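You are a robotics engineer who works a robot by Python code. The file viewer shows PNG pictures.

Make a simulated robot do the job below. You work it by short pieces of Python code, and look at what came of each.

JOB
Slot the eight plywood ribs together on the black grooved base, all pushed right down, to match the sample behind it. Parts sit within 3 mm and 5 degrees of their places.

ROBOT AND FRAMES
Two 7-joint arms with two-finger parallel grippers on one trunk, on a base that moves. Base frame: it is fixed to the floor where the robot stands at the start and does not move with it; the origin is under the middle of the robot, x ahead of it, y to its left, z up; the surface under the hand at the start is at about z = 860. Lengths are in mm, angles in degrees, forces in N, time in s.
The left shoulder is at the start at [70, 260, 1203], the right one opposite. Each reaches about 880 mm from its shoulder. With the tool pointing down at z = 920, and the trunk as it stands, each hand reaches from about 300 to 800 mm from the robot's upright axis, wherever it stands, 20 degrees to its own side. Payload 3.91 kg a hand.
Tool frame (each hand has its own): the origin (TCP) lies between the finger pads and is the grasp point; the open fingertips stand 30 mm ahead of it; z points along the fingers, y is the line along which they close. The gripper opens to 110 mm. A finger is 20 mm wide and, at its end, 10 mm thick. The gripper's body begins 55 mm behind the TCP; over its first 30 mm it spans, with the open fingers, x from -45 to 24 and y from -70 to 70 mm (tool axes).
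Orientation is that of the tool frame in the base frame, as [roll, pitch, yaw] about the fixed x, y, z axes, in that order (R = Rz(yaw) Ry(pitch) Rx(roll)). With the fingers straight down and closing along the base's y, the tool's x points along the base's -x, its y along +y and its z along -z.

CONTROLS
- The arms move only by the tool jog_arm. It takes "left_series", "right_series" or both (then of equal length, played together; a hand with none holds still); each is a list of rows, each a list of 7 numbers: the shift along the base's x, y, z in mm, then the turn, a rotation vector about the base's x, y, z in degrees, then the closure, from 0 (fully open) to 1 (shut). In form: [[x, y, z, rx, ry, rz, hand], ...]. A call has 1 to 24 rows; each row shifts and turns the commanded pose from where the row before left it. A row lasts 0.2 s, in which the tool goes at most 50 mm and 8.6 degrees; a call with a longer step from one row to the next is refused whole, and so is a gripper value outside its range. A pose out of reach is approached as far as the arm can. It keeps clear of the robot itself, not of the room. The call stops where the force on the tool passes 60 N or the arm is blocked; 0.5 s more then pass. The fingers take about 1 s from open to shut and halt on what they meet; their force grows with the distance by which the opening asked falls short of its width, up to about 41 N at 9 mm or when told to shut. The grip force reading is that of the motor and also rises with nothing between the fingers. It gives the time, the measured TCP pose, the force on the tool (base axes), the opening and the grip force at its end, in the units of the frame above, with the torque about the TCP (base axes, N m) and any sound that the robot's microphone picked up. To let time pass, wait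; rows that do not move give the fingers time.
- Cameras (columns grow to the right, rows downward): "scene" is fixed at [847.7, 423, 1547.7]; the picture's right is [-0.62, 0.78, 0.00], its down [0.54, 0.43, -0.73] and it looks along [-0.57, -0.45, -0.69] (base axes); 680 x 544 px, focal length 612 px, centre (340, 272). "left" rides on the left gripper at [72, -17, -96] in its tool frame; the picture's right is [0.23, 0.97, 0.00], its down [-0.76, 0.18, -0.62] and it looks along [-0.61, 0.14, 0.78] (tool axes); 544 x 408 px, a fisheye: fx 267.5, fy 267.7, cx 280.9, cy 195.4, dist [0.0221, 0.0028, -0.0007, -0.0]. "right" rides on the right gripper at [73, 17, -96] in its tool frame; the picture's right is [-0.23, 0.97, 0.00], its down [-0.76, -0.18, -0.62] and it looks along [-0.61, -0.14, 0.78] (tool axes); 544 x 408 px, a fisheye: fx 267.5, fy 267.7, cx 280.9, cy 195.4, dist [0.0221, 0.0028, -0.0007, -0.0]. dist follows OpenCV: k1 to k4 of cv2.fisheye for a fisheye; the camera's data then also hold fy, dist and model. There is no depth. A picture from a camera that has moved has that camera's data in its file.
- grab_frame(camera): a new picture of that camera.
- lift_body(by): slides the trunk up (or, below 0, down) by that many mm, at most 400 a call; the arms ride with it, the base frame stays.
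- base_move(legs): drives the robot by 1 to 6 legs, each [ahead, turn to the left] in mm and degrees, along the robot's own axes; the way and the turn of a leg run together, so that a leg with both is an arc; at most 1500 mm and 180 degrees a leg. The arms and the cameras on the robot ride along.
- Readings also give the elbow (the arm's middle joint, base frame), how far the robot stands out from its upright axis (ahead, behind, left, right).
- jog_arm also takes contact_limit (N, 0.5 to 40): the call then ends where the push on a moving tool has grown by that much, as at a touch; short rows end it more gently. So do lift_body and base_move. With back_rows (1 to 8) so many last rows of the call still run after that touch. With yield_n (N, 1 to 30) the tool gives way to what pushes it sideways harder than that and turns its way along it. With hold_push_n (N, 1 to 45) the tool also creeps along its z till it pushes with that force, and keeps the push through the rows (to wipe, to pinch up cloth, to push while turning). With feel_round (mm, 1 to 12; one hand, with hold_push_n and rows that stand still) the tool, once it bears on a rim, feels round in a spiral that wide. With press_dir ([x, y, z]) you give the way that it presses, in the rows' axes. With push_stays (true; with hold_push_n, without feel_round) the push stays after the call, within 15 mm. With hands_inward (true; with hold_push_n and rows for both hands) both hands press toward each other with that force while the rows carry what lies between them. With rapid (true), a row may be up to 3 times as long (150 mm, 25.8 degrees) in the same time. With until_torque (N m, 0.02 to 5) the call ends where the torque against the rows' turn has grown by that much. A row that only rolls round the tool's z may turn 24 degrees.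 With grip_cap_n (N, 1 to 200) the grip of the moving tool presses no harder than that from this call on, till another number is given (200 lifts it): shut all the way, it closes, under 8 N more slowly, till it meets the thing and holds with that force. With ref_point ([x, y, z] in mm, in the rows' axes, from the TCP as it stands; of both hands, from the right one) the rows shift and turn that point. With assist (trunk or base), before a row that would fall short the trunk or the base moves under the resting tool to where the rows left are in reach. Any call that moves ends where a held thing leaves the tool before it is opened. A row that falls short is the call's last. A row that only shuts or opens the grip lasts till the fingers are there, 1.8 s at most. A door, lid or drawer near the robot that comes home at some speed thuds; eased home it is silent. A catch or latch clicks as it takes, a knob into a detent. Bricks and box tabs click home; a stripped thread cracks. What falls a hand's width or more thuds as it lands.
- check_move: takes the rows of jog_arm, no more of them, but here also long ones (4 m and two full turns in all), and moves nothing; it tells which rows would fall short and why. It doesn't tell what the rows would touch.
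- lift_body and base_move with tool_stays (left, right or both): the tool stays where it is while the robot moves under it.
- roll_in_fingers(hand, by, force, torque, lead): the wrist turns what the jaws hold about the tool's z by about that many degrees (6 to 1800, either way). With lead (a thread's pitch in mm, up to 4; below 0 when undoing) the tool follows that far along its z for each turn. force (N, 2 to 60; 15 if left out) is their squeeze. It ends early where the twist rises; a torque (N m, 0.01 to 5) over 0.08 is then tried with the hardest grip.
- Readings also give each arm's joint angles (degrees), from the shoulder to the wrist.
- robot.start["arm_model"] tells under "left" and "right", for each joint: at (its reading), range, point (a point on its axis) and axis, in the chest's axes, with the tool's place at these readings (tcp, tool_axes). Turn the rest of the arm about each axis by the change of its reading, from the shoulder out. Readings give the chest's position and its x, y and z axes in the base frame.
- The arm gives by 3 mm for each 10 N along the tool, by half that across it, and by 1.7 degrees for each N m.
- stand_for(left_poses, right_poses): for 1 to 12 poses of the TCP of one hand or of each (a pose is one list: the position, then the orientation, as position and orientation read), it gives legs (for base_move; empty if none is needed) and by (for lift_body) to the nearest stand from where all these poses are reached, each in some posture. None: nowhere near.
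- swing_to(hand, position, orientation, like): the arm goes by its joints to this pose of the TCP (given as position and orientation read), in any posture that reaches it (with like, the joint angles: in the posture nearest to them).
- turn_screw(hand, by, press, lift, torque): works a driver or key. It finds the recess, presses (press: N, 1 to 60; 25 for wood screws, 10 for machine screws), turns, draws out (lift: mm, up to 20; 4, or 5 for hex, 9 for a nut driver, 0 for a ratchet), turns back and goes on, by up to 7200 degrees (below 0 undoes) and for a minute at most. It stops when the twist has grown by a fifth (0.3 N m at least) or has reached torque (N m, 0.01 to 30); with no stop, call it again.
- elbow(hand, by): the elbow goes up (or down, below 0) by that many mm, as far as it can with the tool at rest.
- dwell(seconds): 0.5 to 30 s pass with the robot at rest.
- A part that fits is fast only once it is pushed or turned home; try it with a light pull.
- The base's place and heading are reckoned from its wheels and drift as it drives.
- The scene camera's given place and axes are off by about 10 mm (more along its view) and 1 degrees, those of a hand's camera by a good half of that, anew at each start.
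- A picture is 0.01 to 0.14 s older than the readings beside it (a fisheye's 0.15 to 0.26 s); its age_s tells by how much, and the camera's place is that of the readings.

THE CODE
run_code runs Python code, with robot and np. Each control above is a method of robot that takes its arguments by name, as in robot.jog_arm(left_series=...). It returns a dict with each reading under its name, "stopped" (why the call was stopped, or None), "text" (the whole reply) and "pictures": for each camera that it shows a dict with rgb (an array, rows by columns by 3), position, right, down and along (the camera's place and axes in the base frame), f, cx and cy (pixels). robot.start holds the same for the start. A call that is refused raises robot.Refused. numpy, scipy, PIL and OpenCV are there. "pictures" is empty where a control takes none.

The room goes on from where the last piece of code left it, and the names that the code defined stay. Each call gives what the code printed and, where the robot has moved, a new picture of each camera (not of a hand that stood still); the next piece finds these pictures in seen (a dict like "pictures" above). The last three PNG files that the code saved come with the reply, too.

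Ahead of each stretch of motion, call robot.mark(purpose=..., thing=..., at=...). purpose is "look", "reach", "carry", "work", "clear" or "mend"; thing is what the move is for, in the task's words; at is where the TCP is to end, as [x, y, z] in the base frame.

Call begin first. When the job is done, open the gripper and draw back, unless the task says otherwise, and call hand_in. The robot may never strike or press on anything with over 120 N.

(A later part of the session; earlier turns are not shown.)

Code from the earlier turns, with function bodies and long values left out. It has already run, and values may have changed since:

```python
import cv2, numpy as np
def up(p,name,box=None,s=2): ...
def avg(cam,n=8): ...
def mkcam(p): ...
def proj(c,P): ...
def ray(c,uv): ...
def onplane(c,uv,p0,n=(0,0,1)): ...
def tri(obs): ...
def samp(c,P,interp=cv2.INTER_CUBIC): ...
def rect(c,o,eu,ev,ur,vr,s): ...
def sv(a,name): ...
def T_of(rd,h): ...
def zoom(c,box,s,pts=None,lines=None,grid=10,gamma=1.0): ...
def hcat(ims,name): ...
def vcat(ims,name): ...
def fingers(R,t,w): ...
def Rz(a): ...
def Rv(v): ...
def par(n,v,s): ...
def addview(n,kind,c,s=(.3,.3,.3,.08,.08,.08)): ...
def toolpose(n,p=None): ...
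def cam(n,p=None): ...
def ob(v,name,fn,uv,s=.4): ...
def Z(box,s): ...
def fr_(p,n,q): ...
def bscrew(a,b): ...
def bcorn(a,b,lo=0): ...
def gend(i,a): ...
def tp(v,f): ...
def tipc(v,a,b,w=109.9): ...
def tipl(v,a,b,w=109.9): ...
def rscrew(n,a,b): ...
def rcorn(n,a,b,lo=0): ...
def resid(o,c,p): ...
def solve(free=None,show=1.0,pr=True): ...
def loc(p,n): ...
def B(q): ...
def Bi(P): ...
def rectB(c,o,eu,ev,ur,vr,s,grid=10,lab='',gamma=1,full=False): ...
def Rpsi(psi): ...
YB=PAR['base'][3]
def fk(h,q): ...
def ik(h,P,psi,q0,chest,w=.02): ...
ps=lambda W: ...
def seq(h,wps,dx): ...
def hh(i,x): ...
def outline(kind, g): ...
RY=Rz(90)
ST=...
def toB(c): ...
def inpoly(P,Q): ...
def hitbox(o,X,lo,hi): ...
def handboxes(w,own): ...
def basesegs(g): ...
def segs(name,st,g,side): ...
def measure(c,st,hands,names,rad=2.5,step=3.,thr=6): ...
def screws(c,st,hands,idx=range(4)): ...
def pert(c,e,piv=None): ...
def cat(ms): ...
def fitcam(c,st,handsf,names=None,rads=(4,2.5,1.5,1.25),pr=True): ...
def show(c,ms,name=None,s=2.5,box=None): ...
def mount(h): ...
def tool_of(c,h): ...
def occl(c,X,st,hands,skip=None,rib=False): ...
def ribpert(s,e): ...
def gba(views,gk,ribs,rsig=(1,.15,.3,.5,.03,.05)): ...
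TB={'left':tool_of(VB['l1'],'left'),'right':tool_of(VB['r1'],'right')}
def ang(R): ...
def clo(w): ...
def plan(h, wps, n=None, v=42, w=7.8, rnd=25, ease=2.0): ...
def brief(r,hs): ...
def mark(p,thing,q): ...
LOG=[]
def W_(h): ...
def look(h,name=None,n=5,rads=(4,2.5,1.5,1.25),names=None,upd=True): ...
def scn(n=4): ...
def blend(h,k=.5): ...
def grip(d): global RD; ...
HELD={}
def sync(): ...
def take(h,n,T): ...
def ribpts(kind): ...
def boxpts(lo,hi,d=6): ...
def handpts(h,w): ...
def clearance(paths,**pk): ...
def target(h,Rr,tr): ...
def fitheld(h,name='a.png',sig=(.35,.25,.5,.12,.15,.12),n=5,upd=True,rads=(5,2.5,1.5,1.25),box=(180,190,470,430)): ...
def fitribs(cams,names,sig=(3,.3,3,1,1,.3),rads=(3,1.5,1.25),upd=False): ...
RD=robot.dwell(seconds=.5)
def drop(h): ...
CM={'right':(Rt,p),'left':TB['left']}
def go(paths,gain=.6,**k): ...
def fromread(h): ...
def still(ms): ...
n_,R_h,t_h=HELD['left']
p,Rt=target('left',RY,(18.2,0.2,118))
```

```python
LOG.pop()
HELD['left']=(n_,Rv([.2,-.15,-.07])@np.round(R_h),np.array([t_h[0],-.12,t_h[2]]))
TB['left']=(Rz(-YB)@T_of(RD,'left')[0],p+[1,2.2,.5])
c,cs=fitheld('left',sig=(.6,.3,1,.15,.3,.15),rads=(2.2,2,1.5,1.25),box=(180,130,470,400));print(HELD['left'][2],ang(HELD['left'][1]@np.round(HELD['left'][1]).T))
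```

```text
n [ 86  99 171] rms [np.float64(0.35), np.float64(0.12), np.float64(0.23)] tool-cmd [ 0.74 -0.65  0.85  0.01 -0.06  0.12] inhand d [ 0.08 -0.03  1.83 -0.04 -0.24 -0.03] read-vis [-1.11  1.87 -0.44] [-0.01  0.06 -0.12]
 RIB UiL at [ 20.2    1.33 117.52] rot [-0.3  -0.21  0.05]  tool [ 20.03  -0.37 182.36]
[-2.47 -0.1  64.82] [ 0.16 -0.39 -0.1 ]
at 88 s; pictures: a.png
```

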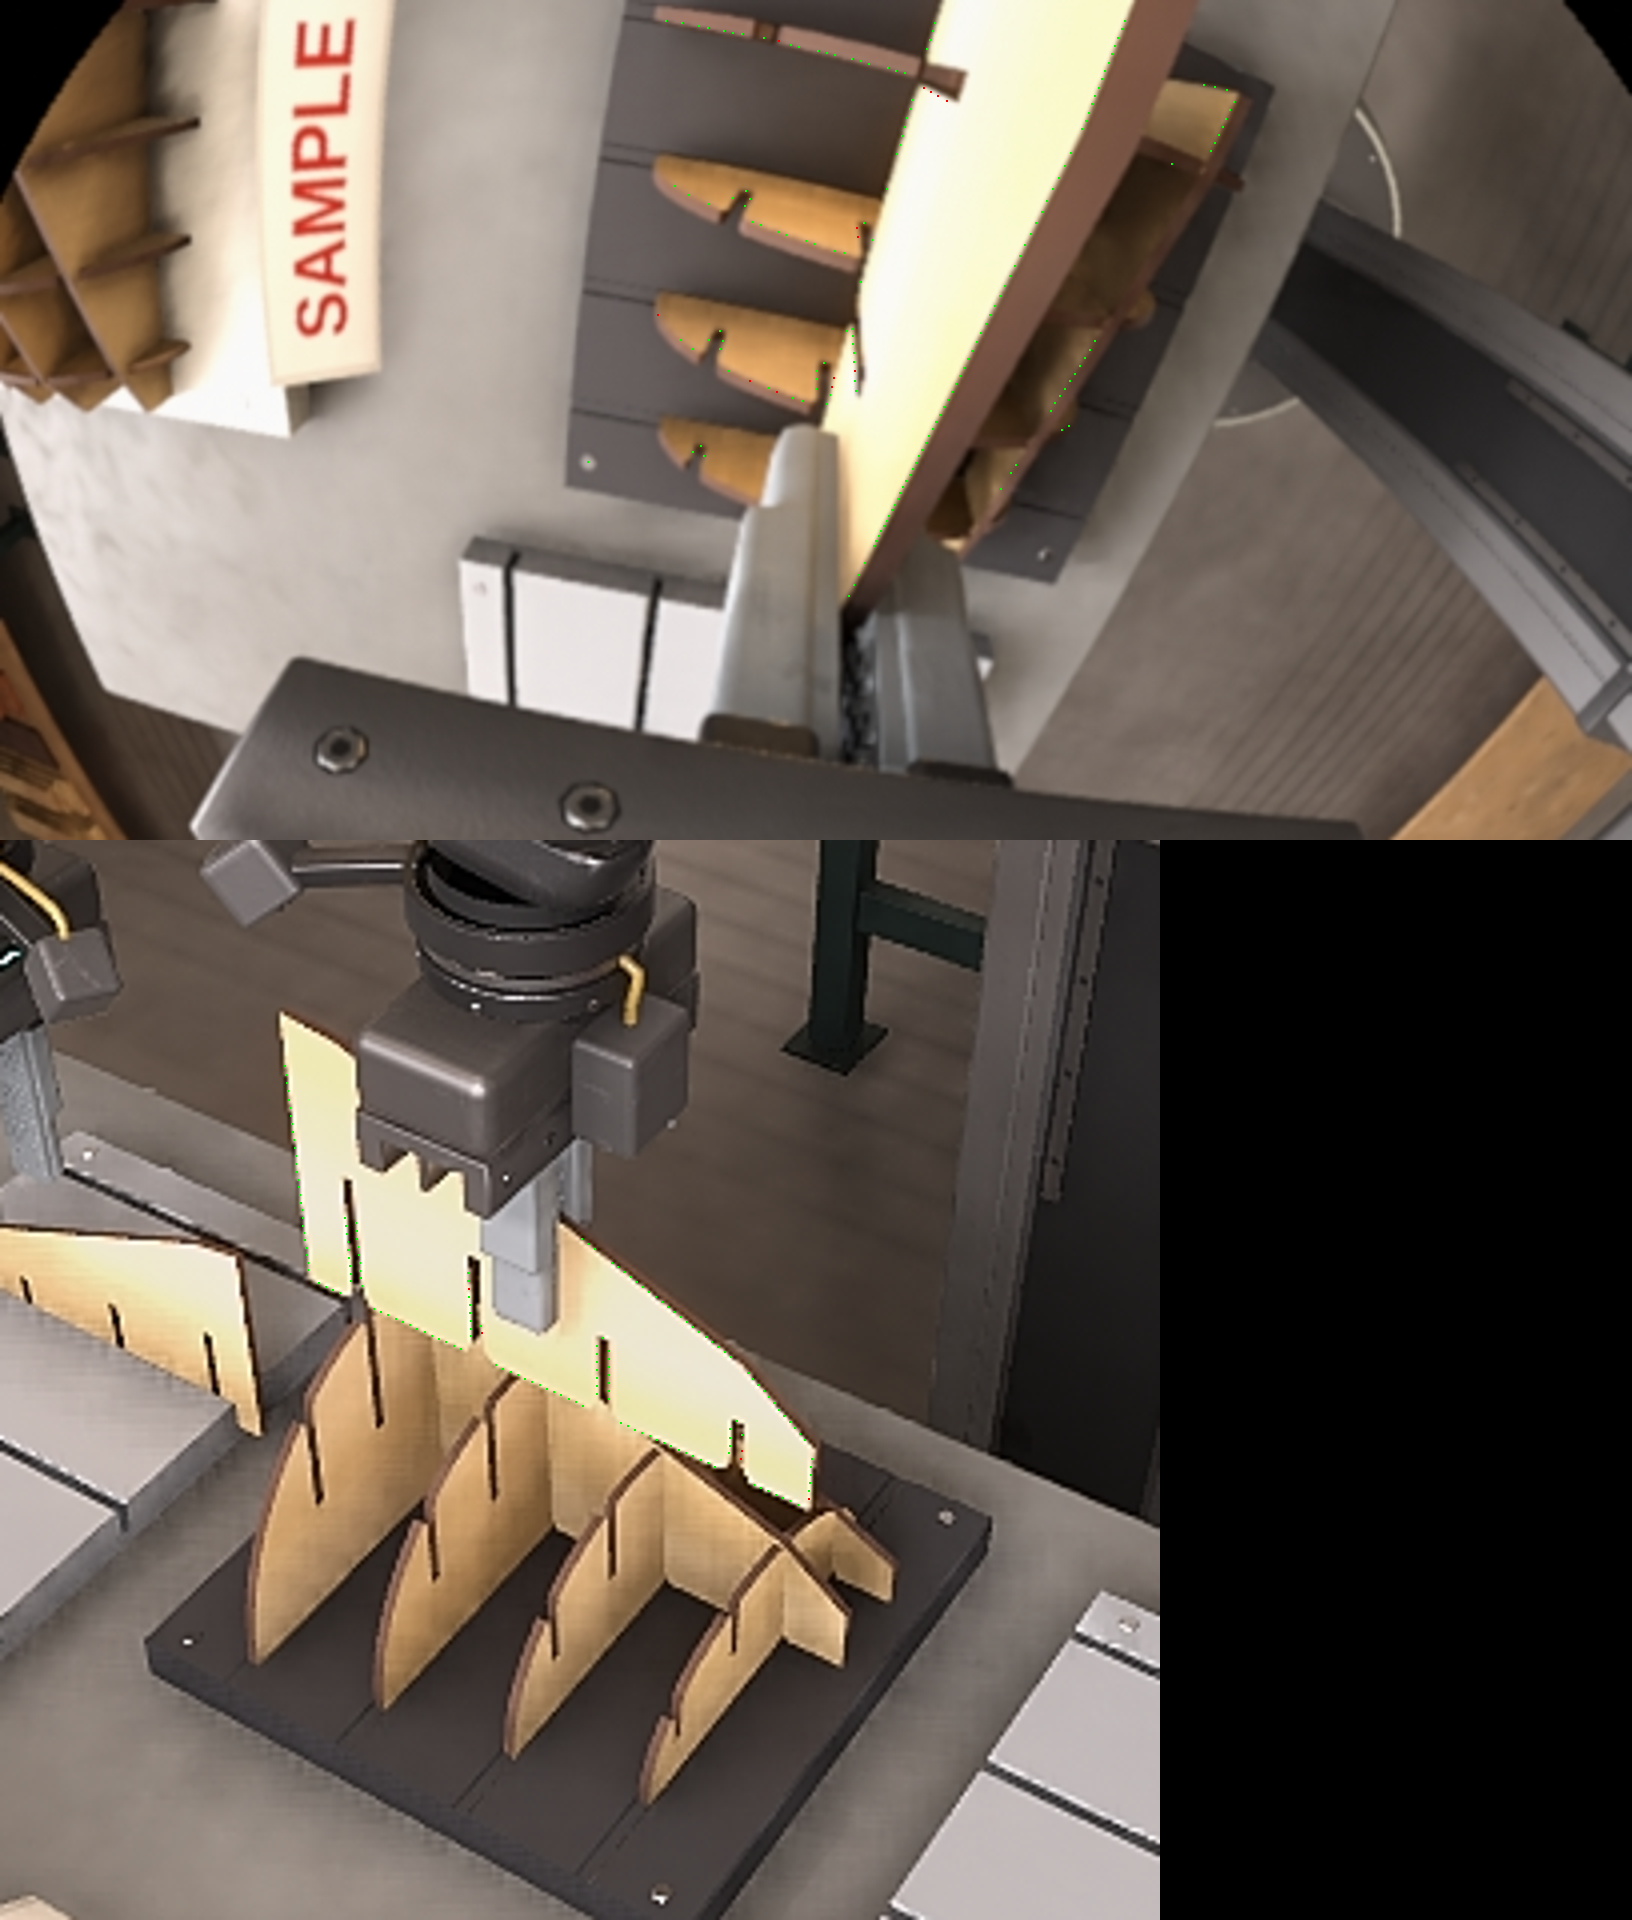

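```python
HELD['left']=(n_,HELD['left'][1],np.array([*HELD['left'][2][:2],63.3]))
p,Rt=target('left',RY,(18.2,0.3,114))
mark('work','second tall wedge plywood rib',p-[0,0,114])
go({'left':[(p,Rt,1),(p-[0,0,121],Rt,1)]},gain=.7,tail=2,v=6.6,rnd=.3,kw=dict(contact_limit=16))
fromread('left')
try: c,cs=fitheld('left',rads=(4,2.5,1.5,1.25),sig=(.7,.3,1,.15,.3,.15),box=(200,140,490,400));print(HELD['left'][2],ang(HELD['left'][1]@np.round(HELD['left'][1]).T))
except ValueError: _=look('left','a.png');sync();print(ST['UiL'])
_=look('right')
```

```text
rows 24
t 94.3 stopped stopped in row 23 (left hand): the force on the tool changed by as much as was asked; the commanded pose now lies on the row's line, as far along as the tool got ["left joints allow a turn about the tool's z of: [100.0, -250.0]", "stopped in row 23 (left hand): the force on the tool changed by as much as was asked; the commanded pose now lies on the row's line, as far along as the tool got"]
  left B [17.68 -0.2  64.52] ori [-179.7, -0.5, -85.6] F [-1.8, 0.0, 1.0] T [0.0, 0.04, 0.03] w 2.9 41.3 q [104.1, 3.8, -114.9, 99.7, -63.7, 9.5, -80.1]
n [275  53  31] rms [np.float64(0.2), np.float64(0.07), np.float64(0.18)] tool-cmd [ 0.75  0.57 -0.48 -0.21 -0.07  0.23] inhand d [ 0.28 -0.25  0.43 -0.04 -0.13 -0.06] read-vis [-1.34  0.97 -0.22] [ 0.1  -0.39 -0.4 ]
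 RIB UiL at [19.22  0.5   1.  ] rot [-0.08 -0.03  0.29]  tool [19.02 -1.17 64.74]
[-2.34 -0.3  63.72] [ 0.11 -0.52 -0.16]
fit n 81 rms 0.1 dt [ 2.76 -0.17 -1.61] dr [-0.    0.04 -0.11]
right vis [  -2.46 -272.14   88.4 ] [-0.    0.04 -0.11] | read-vis [-3.19  1.24  0.72] [ 0.   -0.24 -0.17] | vis-cmd [ 2.54 -0.14 -1.6 ] [-0.    0.04 -0.11]
at 94 s; pictures: scene, left, a.png
```

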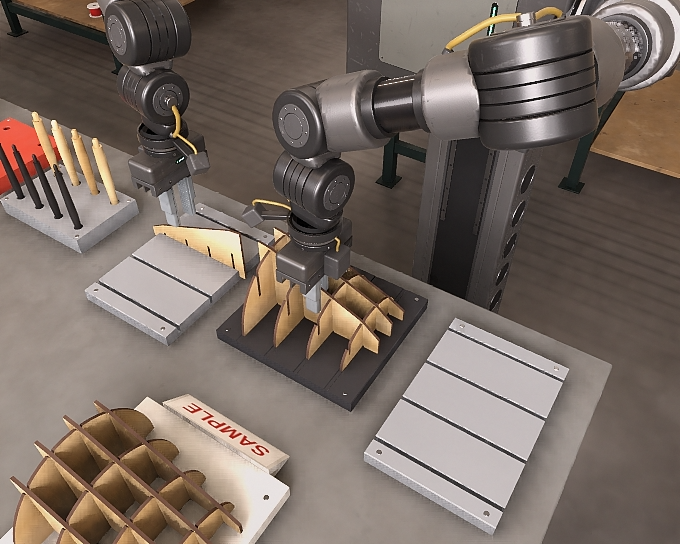

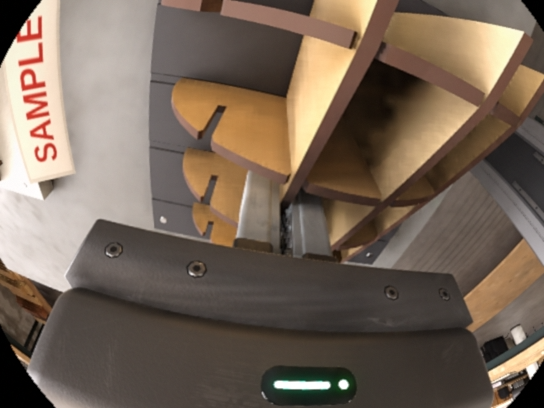

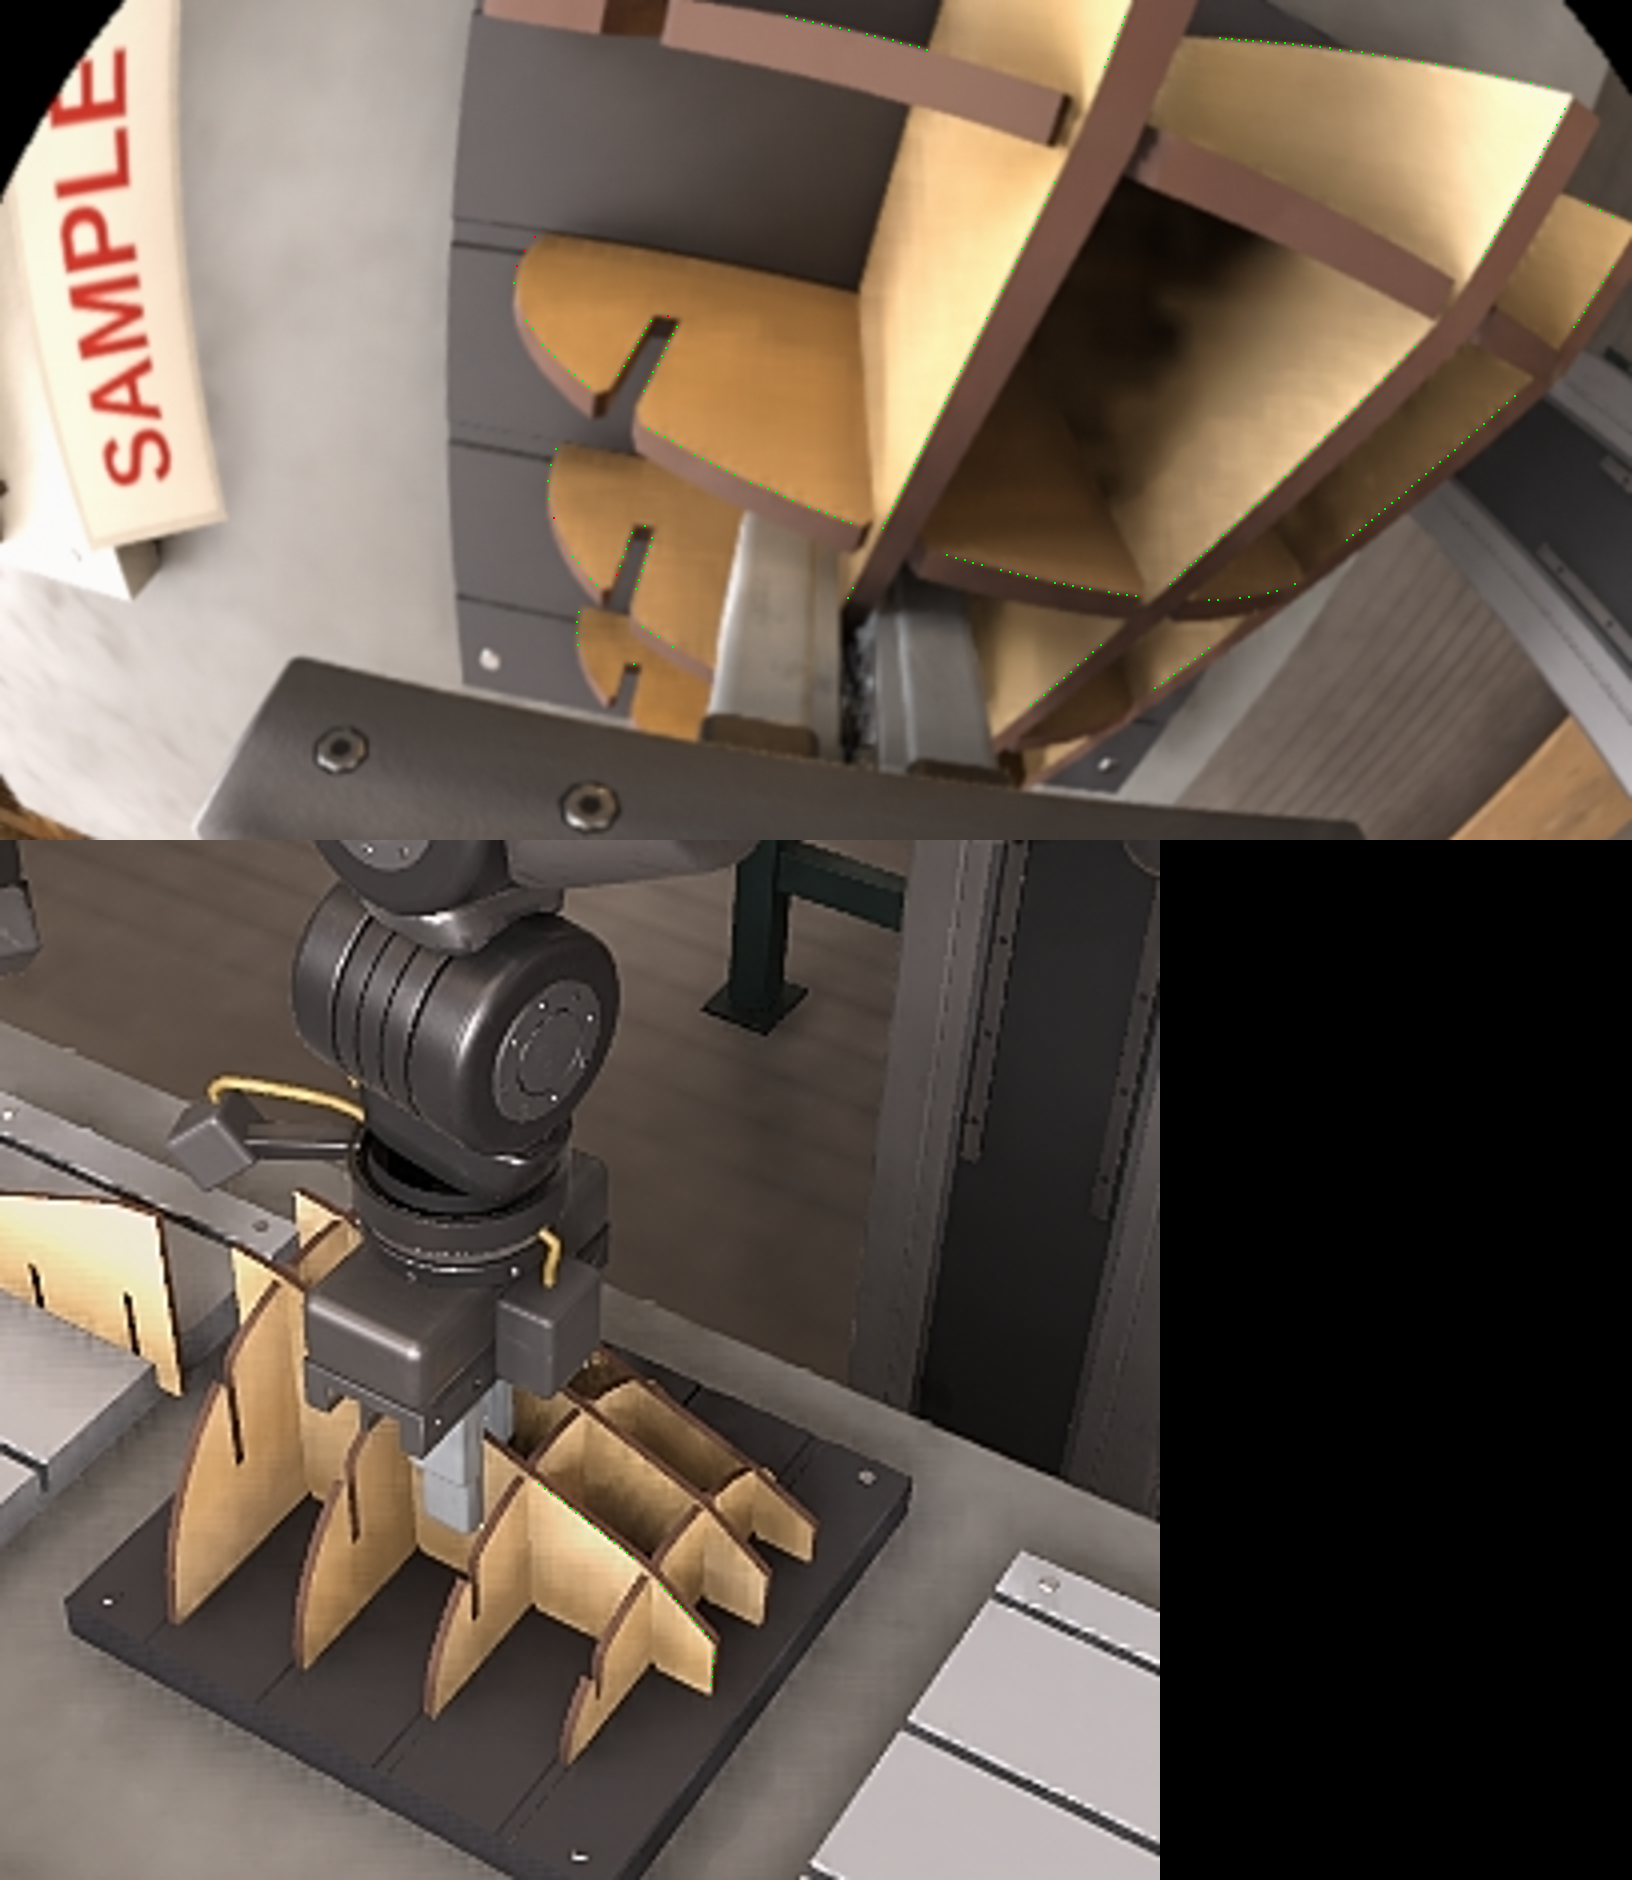

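```python
drop('left');ST['UiL'].update(R=RY.copy(),t=np.array([18.5,.25,.5]))
CM['left']=(CM['left'][0],np.array([*CM['left'][1][:2],TB['left'][1][2]]));blend('right')
mark('clear','second tall wedge plywood rib',(20,290,175))
go({'left':[(CM['left'][1]+[0,0,92],Rpsi(90),clo(18)),((19,80,165),Rpsi(90),clo(18)),((20,290,175),Rpsi(90),0)],'right':[((-5,-246,41),Rpsi(-90),clo(18))]},gain={'left':0,'right':.7},head={'left':clo(18)},tail=2,chk=(6,0),v=38)
_=look('right','a.png')
```

```text
clear L/R/hh
 [[ 8  8 11 40 61 79 93 99 99 99 99 99]
 [18 16 14 11  9  9  9  9  9  9  8  9]
 [43 41 41 59 93 99 99 99 99 99 99 99]]
rows 15
t 97.8 stopped None ["left joints allow a turn about the tool's z of: [60.0, -280.0]", "right joints allow a turn about the tool's z of: [270.0, -70.0]"]
  left B [ 20.81 293.42 173.22] ori [-179.6, 0.1, -85.6] F [-0.3, -1.0, -0.3] T [0.02, -0.04, -0.02] w 110.0 0.0 q [123.1, 46.4, -120.3, 118.4, -74.7, 16.6, -107.1]
  right B [  -7.72 -244.64   41.02] ori [179.9, 0.0, 94.4] F [0.6, 0.1, 0.7] T [0.0, 0.01, 0.0] w 18.0 0.0 q [104.1, 26.2, -121.7, 111.8, -61.9, 2.7, -101.9]
fit n 113 rms 0.14 dt [-0.21 -0.21  0.69] dr [-0.02  0.03 -0.11]
right vis [  -5.41 -246.21   41.73] [-0.02  0.03 -0.11] | read-vis [-2.31  1.57 -0.71] [ 0.02 -0.13 -0.17] | vis-cmd [-0.41 -0.21  0.73] [-0.02  0.03 -0.11]
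at 98 s; pictures: scene, right, left, a.png
```

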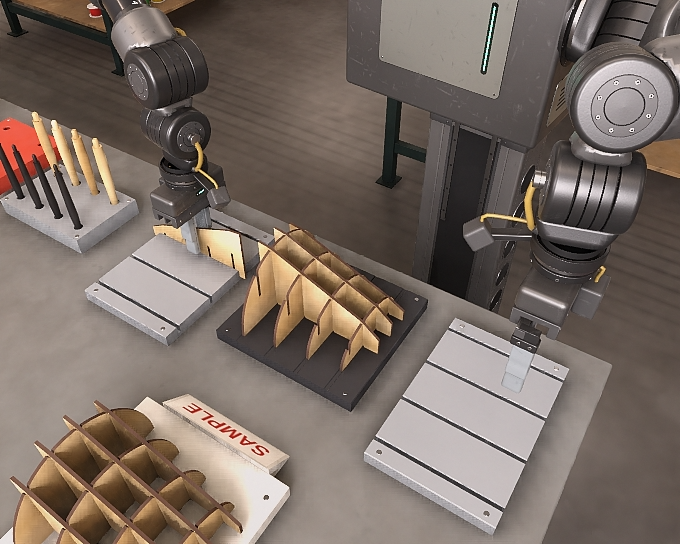

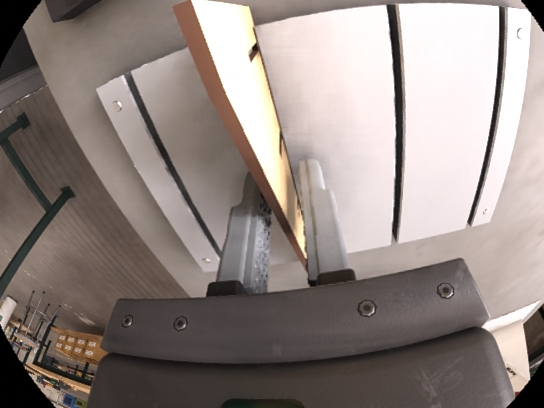

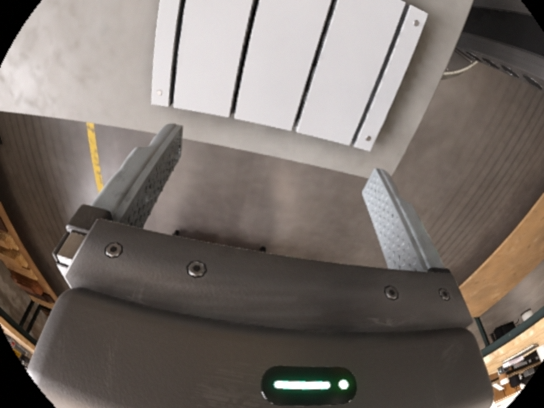

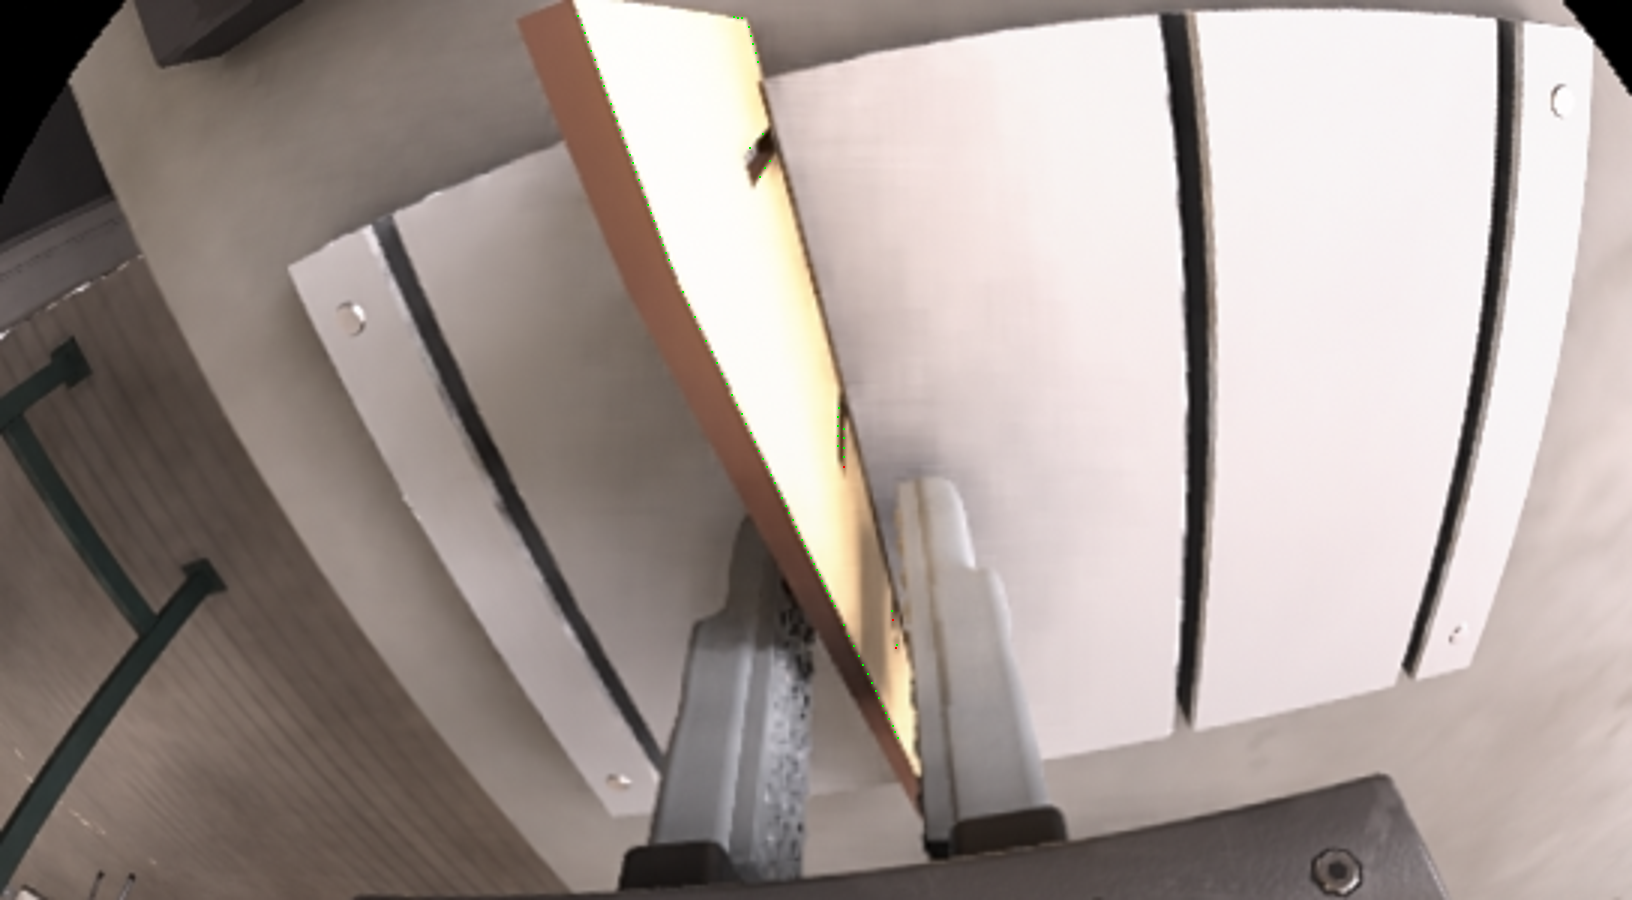

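```python
take('right','UoR',TB['right'])
n_,R_h,t_h=HELD['right'];HELD['right']=(n_,Rv([0,.15,-.2])@np.round(R_h),np.array([t_h[0]+.3,-.17,t_h[2]]))
p,Rt=target('right',RY,(54.2,0.2,130))
mark('carry','last wedge plywood rib',p)
a0=LOG[-1]['c']['img']
go({'right':[(CM['right'][1]+[0.2,0,20],CM['right'][0],1)]},gain=0,head={'right':1},v=3.2)
cs=scn();sync();_=fitribs([cs],['UoR'],sig=(1,.3,5,.3,1,.2),rads=(3,1.5))
a1=avg('right',2)['f32'];sv(np.concatenate([a0[:220,150:350],a1[:220,150:350]],1).repeat(3,0).repeat(3,1),'a.png')
pr=[((10,-232,190),Rpsi(-165),1),(p,Rt,1)]
_=clearance({'right':pr},v=46,w=8.4,rnd=45)
```

```text
held UoR [-3.86  0.   54.68] [-0.02  0.02 -0.11]
rows 10
t 100.5 stopped None ["right joints allow a turn about the tool's z of: [270.0, -70.0]"]
  right B [  -7.38 -246.58   59.82] ori [179.9, 0.0, 94.4] F [0.1, -0.1, 0.6] T [-0.01, -0.01, -0.03] w 2.9 41.6 q [106.3, 26.8, -120.8, 112.8, -63.2, 4.7, -101.4]
UoR n [93] rms 0.15 at [  -4.82 -250.96    5.78] rot [ 0.01 -0.03  0.12]
clear L/R/hh
 [[99 99 99 99 99 99 99 99 99 99 99 99 99 99 99 99 99 99 99 99 99 99 99 99]
 [33 34 38 43 51 61 73 87 96 99 99 99 82 57 34 21 20 21 24 29 33 34 33 32]
 [99 99 99 99 99 99 99 99 99 99 99 99 99 99 99 99 99 99 99 99 99 99 99 99]]
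at 101 s; pictures: scene, right, a.png
```

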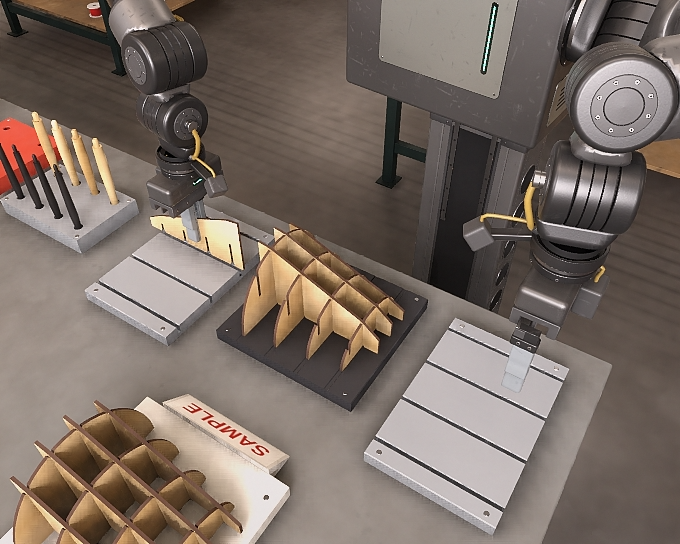

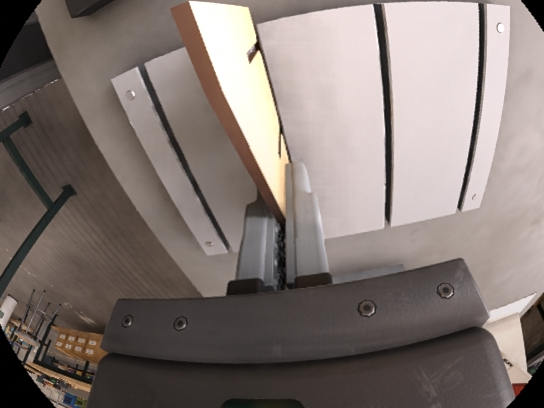

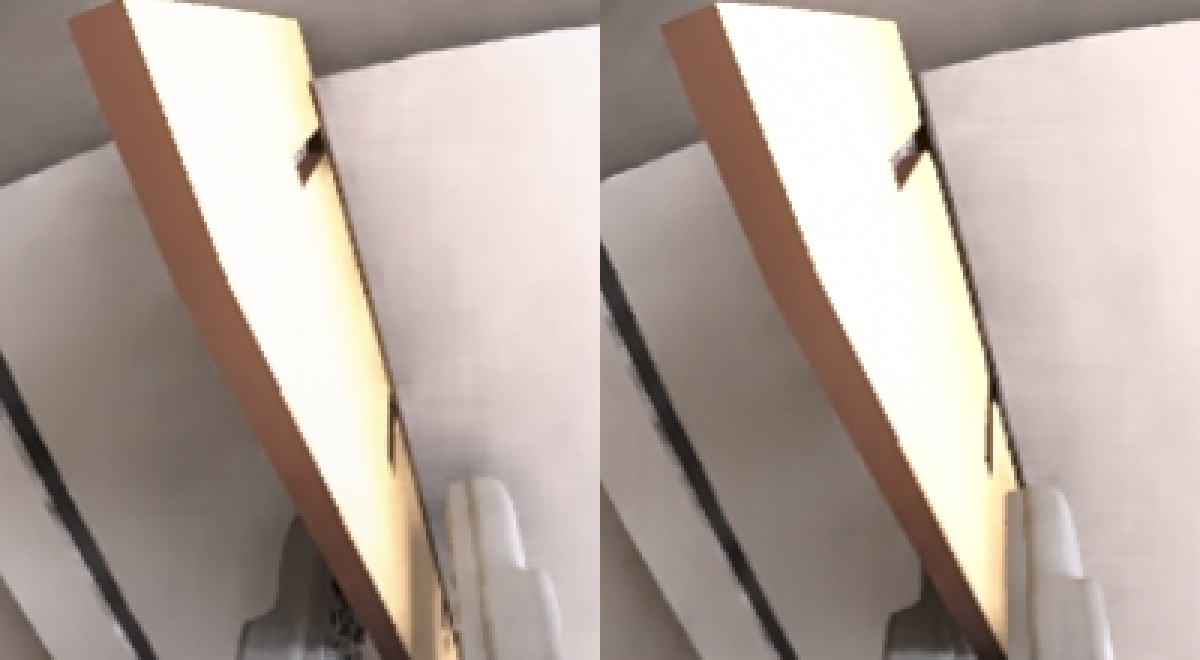

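```python
mark('carry','last wedge plywood rib',p-[0,0,29])
go({'right':pr},gain=0,v=46,w=8.4,rnd=45)
if not RD['stopped']:
    go({'right':[(p-[0,0,29],Rt,1)]},gain=0,tail=2,v=15)
    TB['right']=(Rz(-YB)@T_of(RD,'right')[0],.5*TB['right'][1]+.5*(Bi(RD['right_position'])+[2.2,-.5,.7]))
    c,cs=fitheld('right',sig=(.6,.3,1,.15,.3,.15),rads=(2.5,2,1.5,1.25),box=(170,140,460,410));print(HELD['right'][2],ang(HELD['right'][1]@np.round(HELD['right'][1]).T))
```

```text
rows 24
t 105.8 stopped None ["right joints allow a turn about the tool's z of: [90.0, -180.0]"]
  right B [ 53.51  -2.53 184.52] ori [-180.0, 0.1, -85.6] F [-0.3, -0.6, 0.5] T [0.0, -0.03, 0.0] w 2.9 41.3 q [116.2, -8.9, -111.9, 79.2, -68.9, 30.2, 84.2]
rows 6
t 107.2 stopped None ["right joints allow a turn about the tool's z of: [90.0, -180.0]"]
  right B [ 51.91  -3.7  155.22] ori [-180.0, 0.1, -85.5] F [0.2, 0.5, -0.6] T [-0.02, 0.01, 0.01] w 2.9 40.7 q [112.9, -8.8, -112.7, 80.1, -67.8, 26.7, 84.9]
n [191 141 114] rms [np.float64(0.2), np.float64(0.15), np.float64(0.31)] tool-cmd [-1.7  -0.66 -0.76 -0.06 -0.01  0.03] inhand d [-0.24  0.22 -0.14  0.   -0.24  0.03] read-vis [-0.45  0.81  0.19] [ 0.06  0.01 -0.03]
 RIB UoR at [ 52.34  -0.45 100.52] rot [ 0.13 -0.02  0.03]  tool [ 52.36  -4.51 155.04]
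[-4.03  0.05 54.52] [ 0.   -0.09 -0.17]
at 107 s; pictures: scene, right, a.png
```

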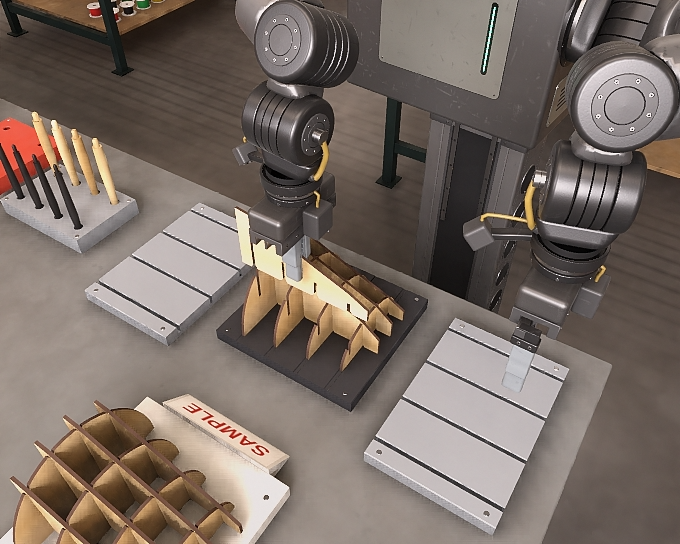

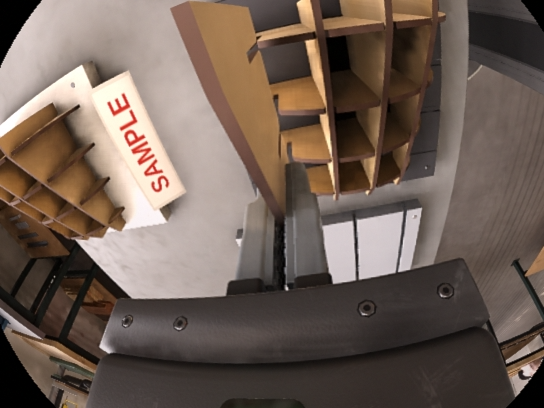

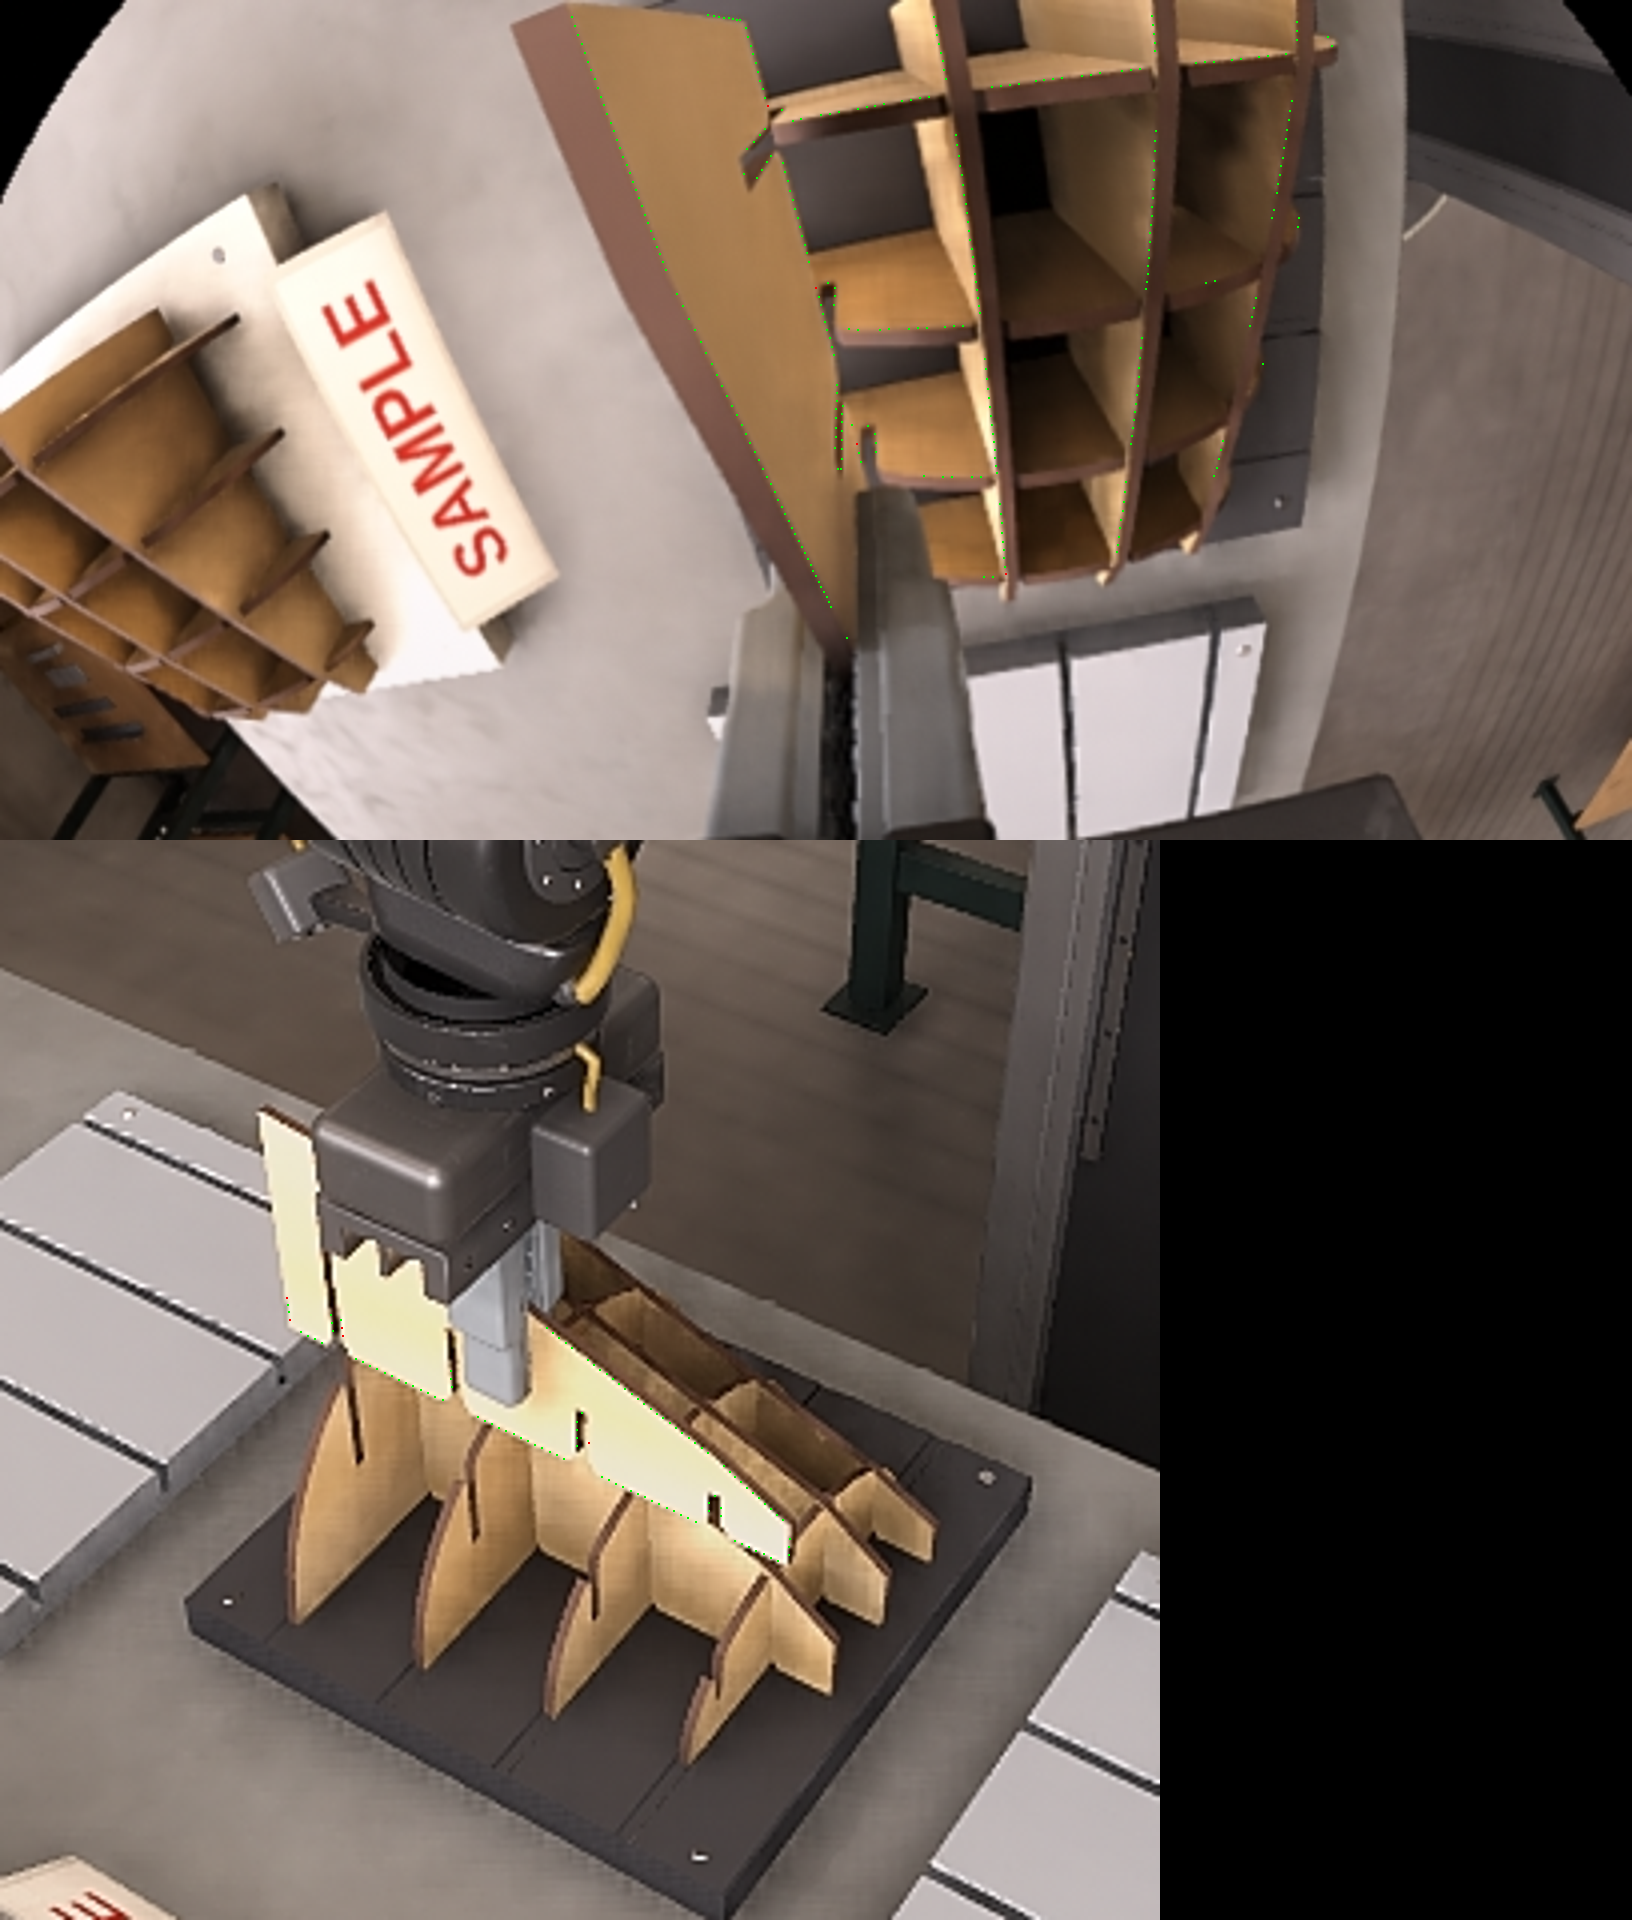

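```python
p,Rt=target('right',RY,(54.3,0.2,97))
mark('work','last wedge plywood rib',p-[0,0,97])
go({'right':[(p,Rt,1),(p-[0,0,104],Rt,1)]},gain=.7,tail=2,v=6,rnd=.3,kw=dict(contact_limit=16))
fromread('right')
try: c,cs=fitheld('right',rads=(4,2.5,1.5,1.25),sig=(.7,.3,1,.15,.3,.15),box=(200,140,490,400));print(HELD['right'][2],ang(HELD['right'][1]@np.round(HELD['right'][1]).T))
except ValueError: _=look('right','a.png');sync();print(ST['UoR'])
```

```text
rows 23
t 112.7 stopped stopped in row 22 (right hand): the force on the tool changed by as much as was asked; the commanded pose now lies on the row's line, as far along as the tool got ["right joints allow a turn about the tool's z of: [90.0, -270.0]", "stopped in row 22 (right hand): the force on the tool changed by as much as was asked; the commanded pose now lies on the row's line, as far along as the tool got"]
  right B [52.03 -2.2  54.12] ori [-179.8, 0.0, -85.4] F [-2.6, -0.7, 4.2] T [0.25, 0.1, 0.01] w 2.9 41.0 q [102.4, -10.7, -118.2, 77.4, -62.4, 18.0, 84.9]
n [283  17  39] rms [np.float64(0.29), np.float64(0.14), np.float64(0.11)] tool-cmd [ 0.02  0.    0.47  0.32 -0.44  0.03] inhand d [-0.12 -0.08  0.17  0.01  0.06  0.01] read-vis [-2.33  1.53 -1.17] [-0.23  0.24  0.07]
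 RIB UoR at [54.83  0.56  0.62] rot [ 0.26 -0.45  0.02]  tool [54.36 -3.74 55.29]
[-4.08 -0.04 54.69] [ 0.01 -0.03 -0.16]
at 113 s; pictures: scene, right, a.png
```

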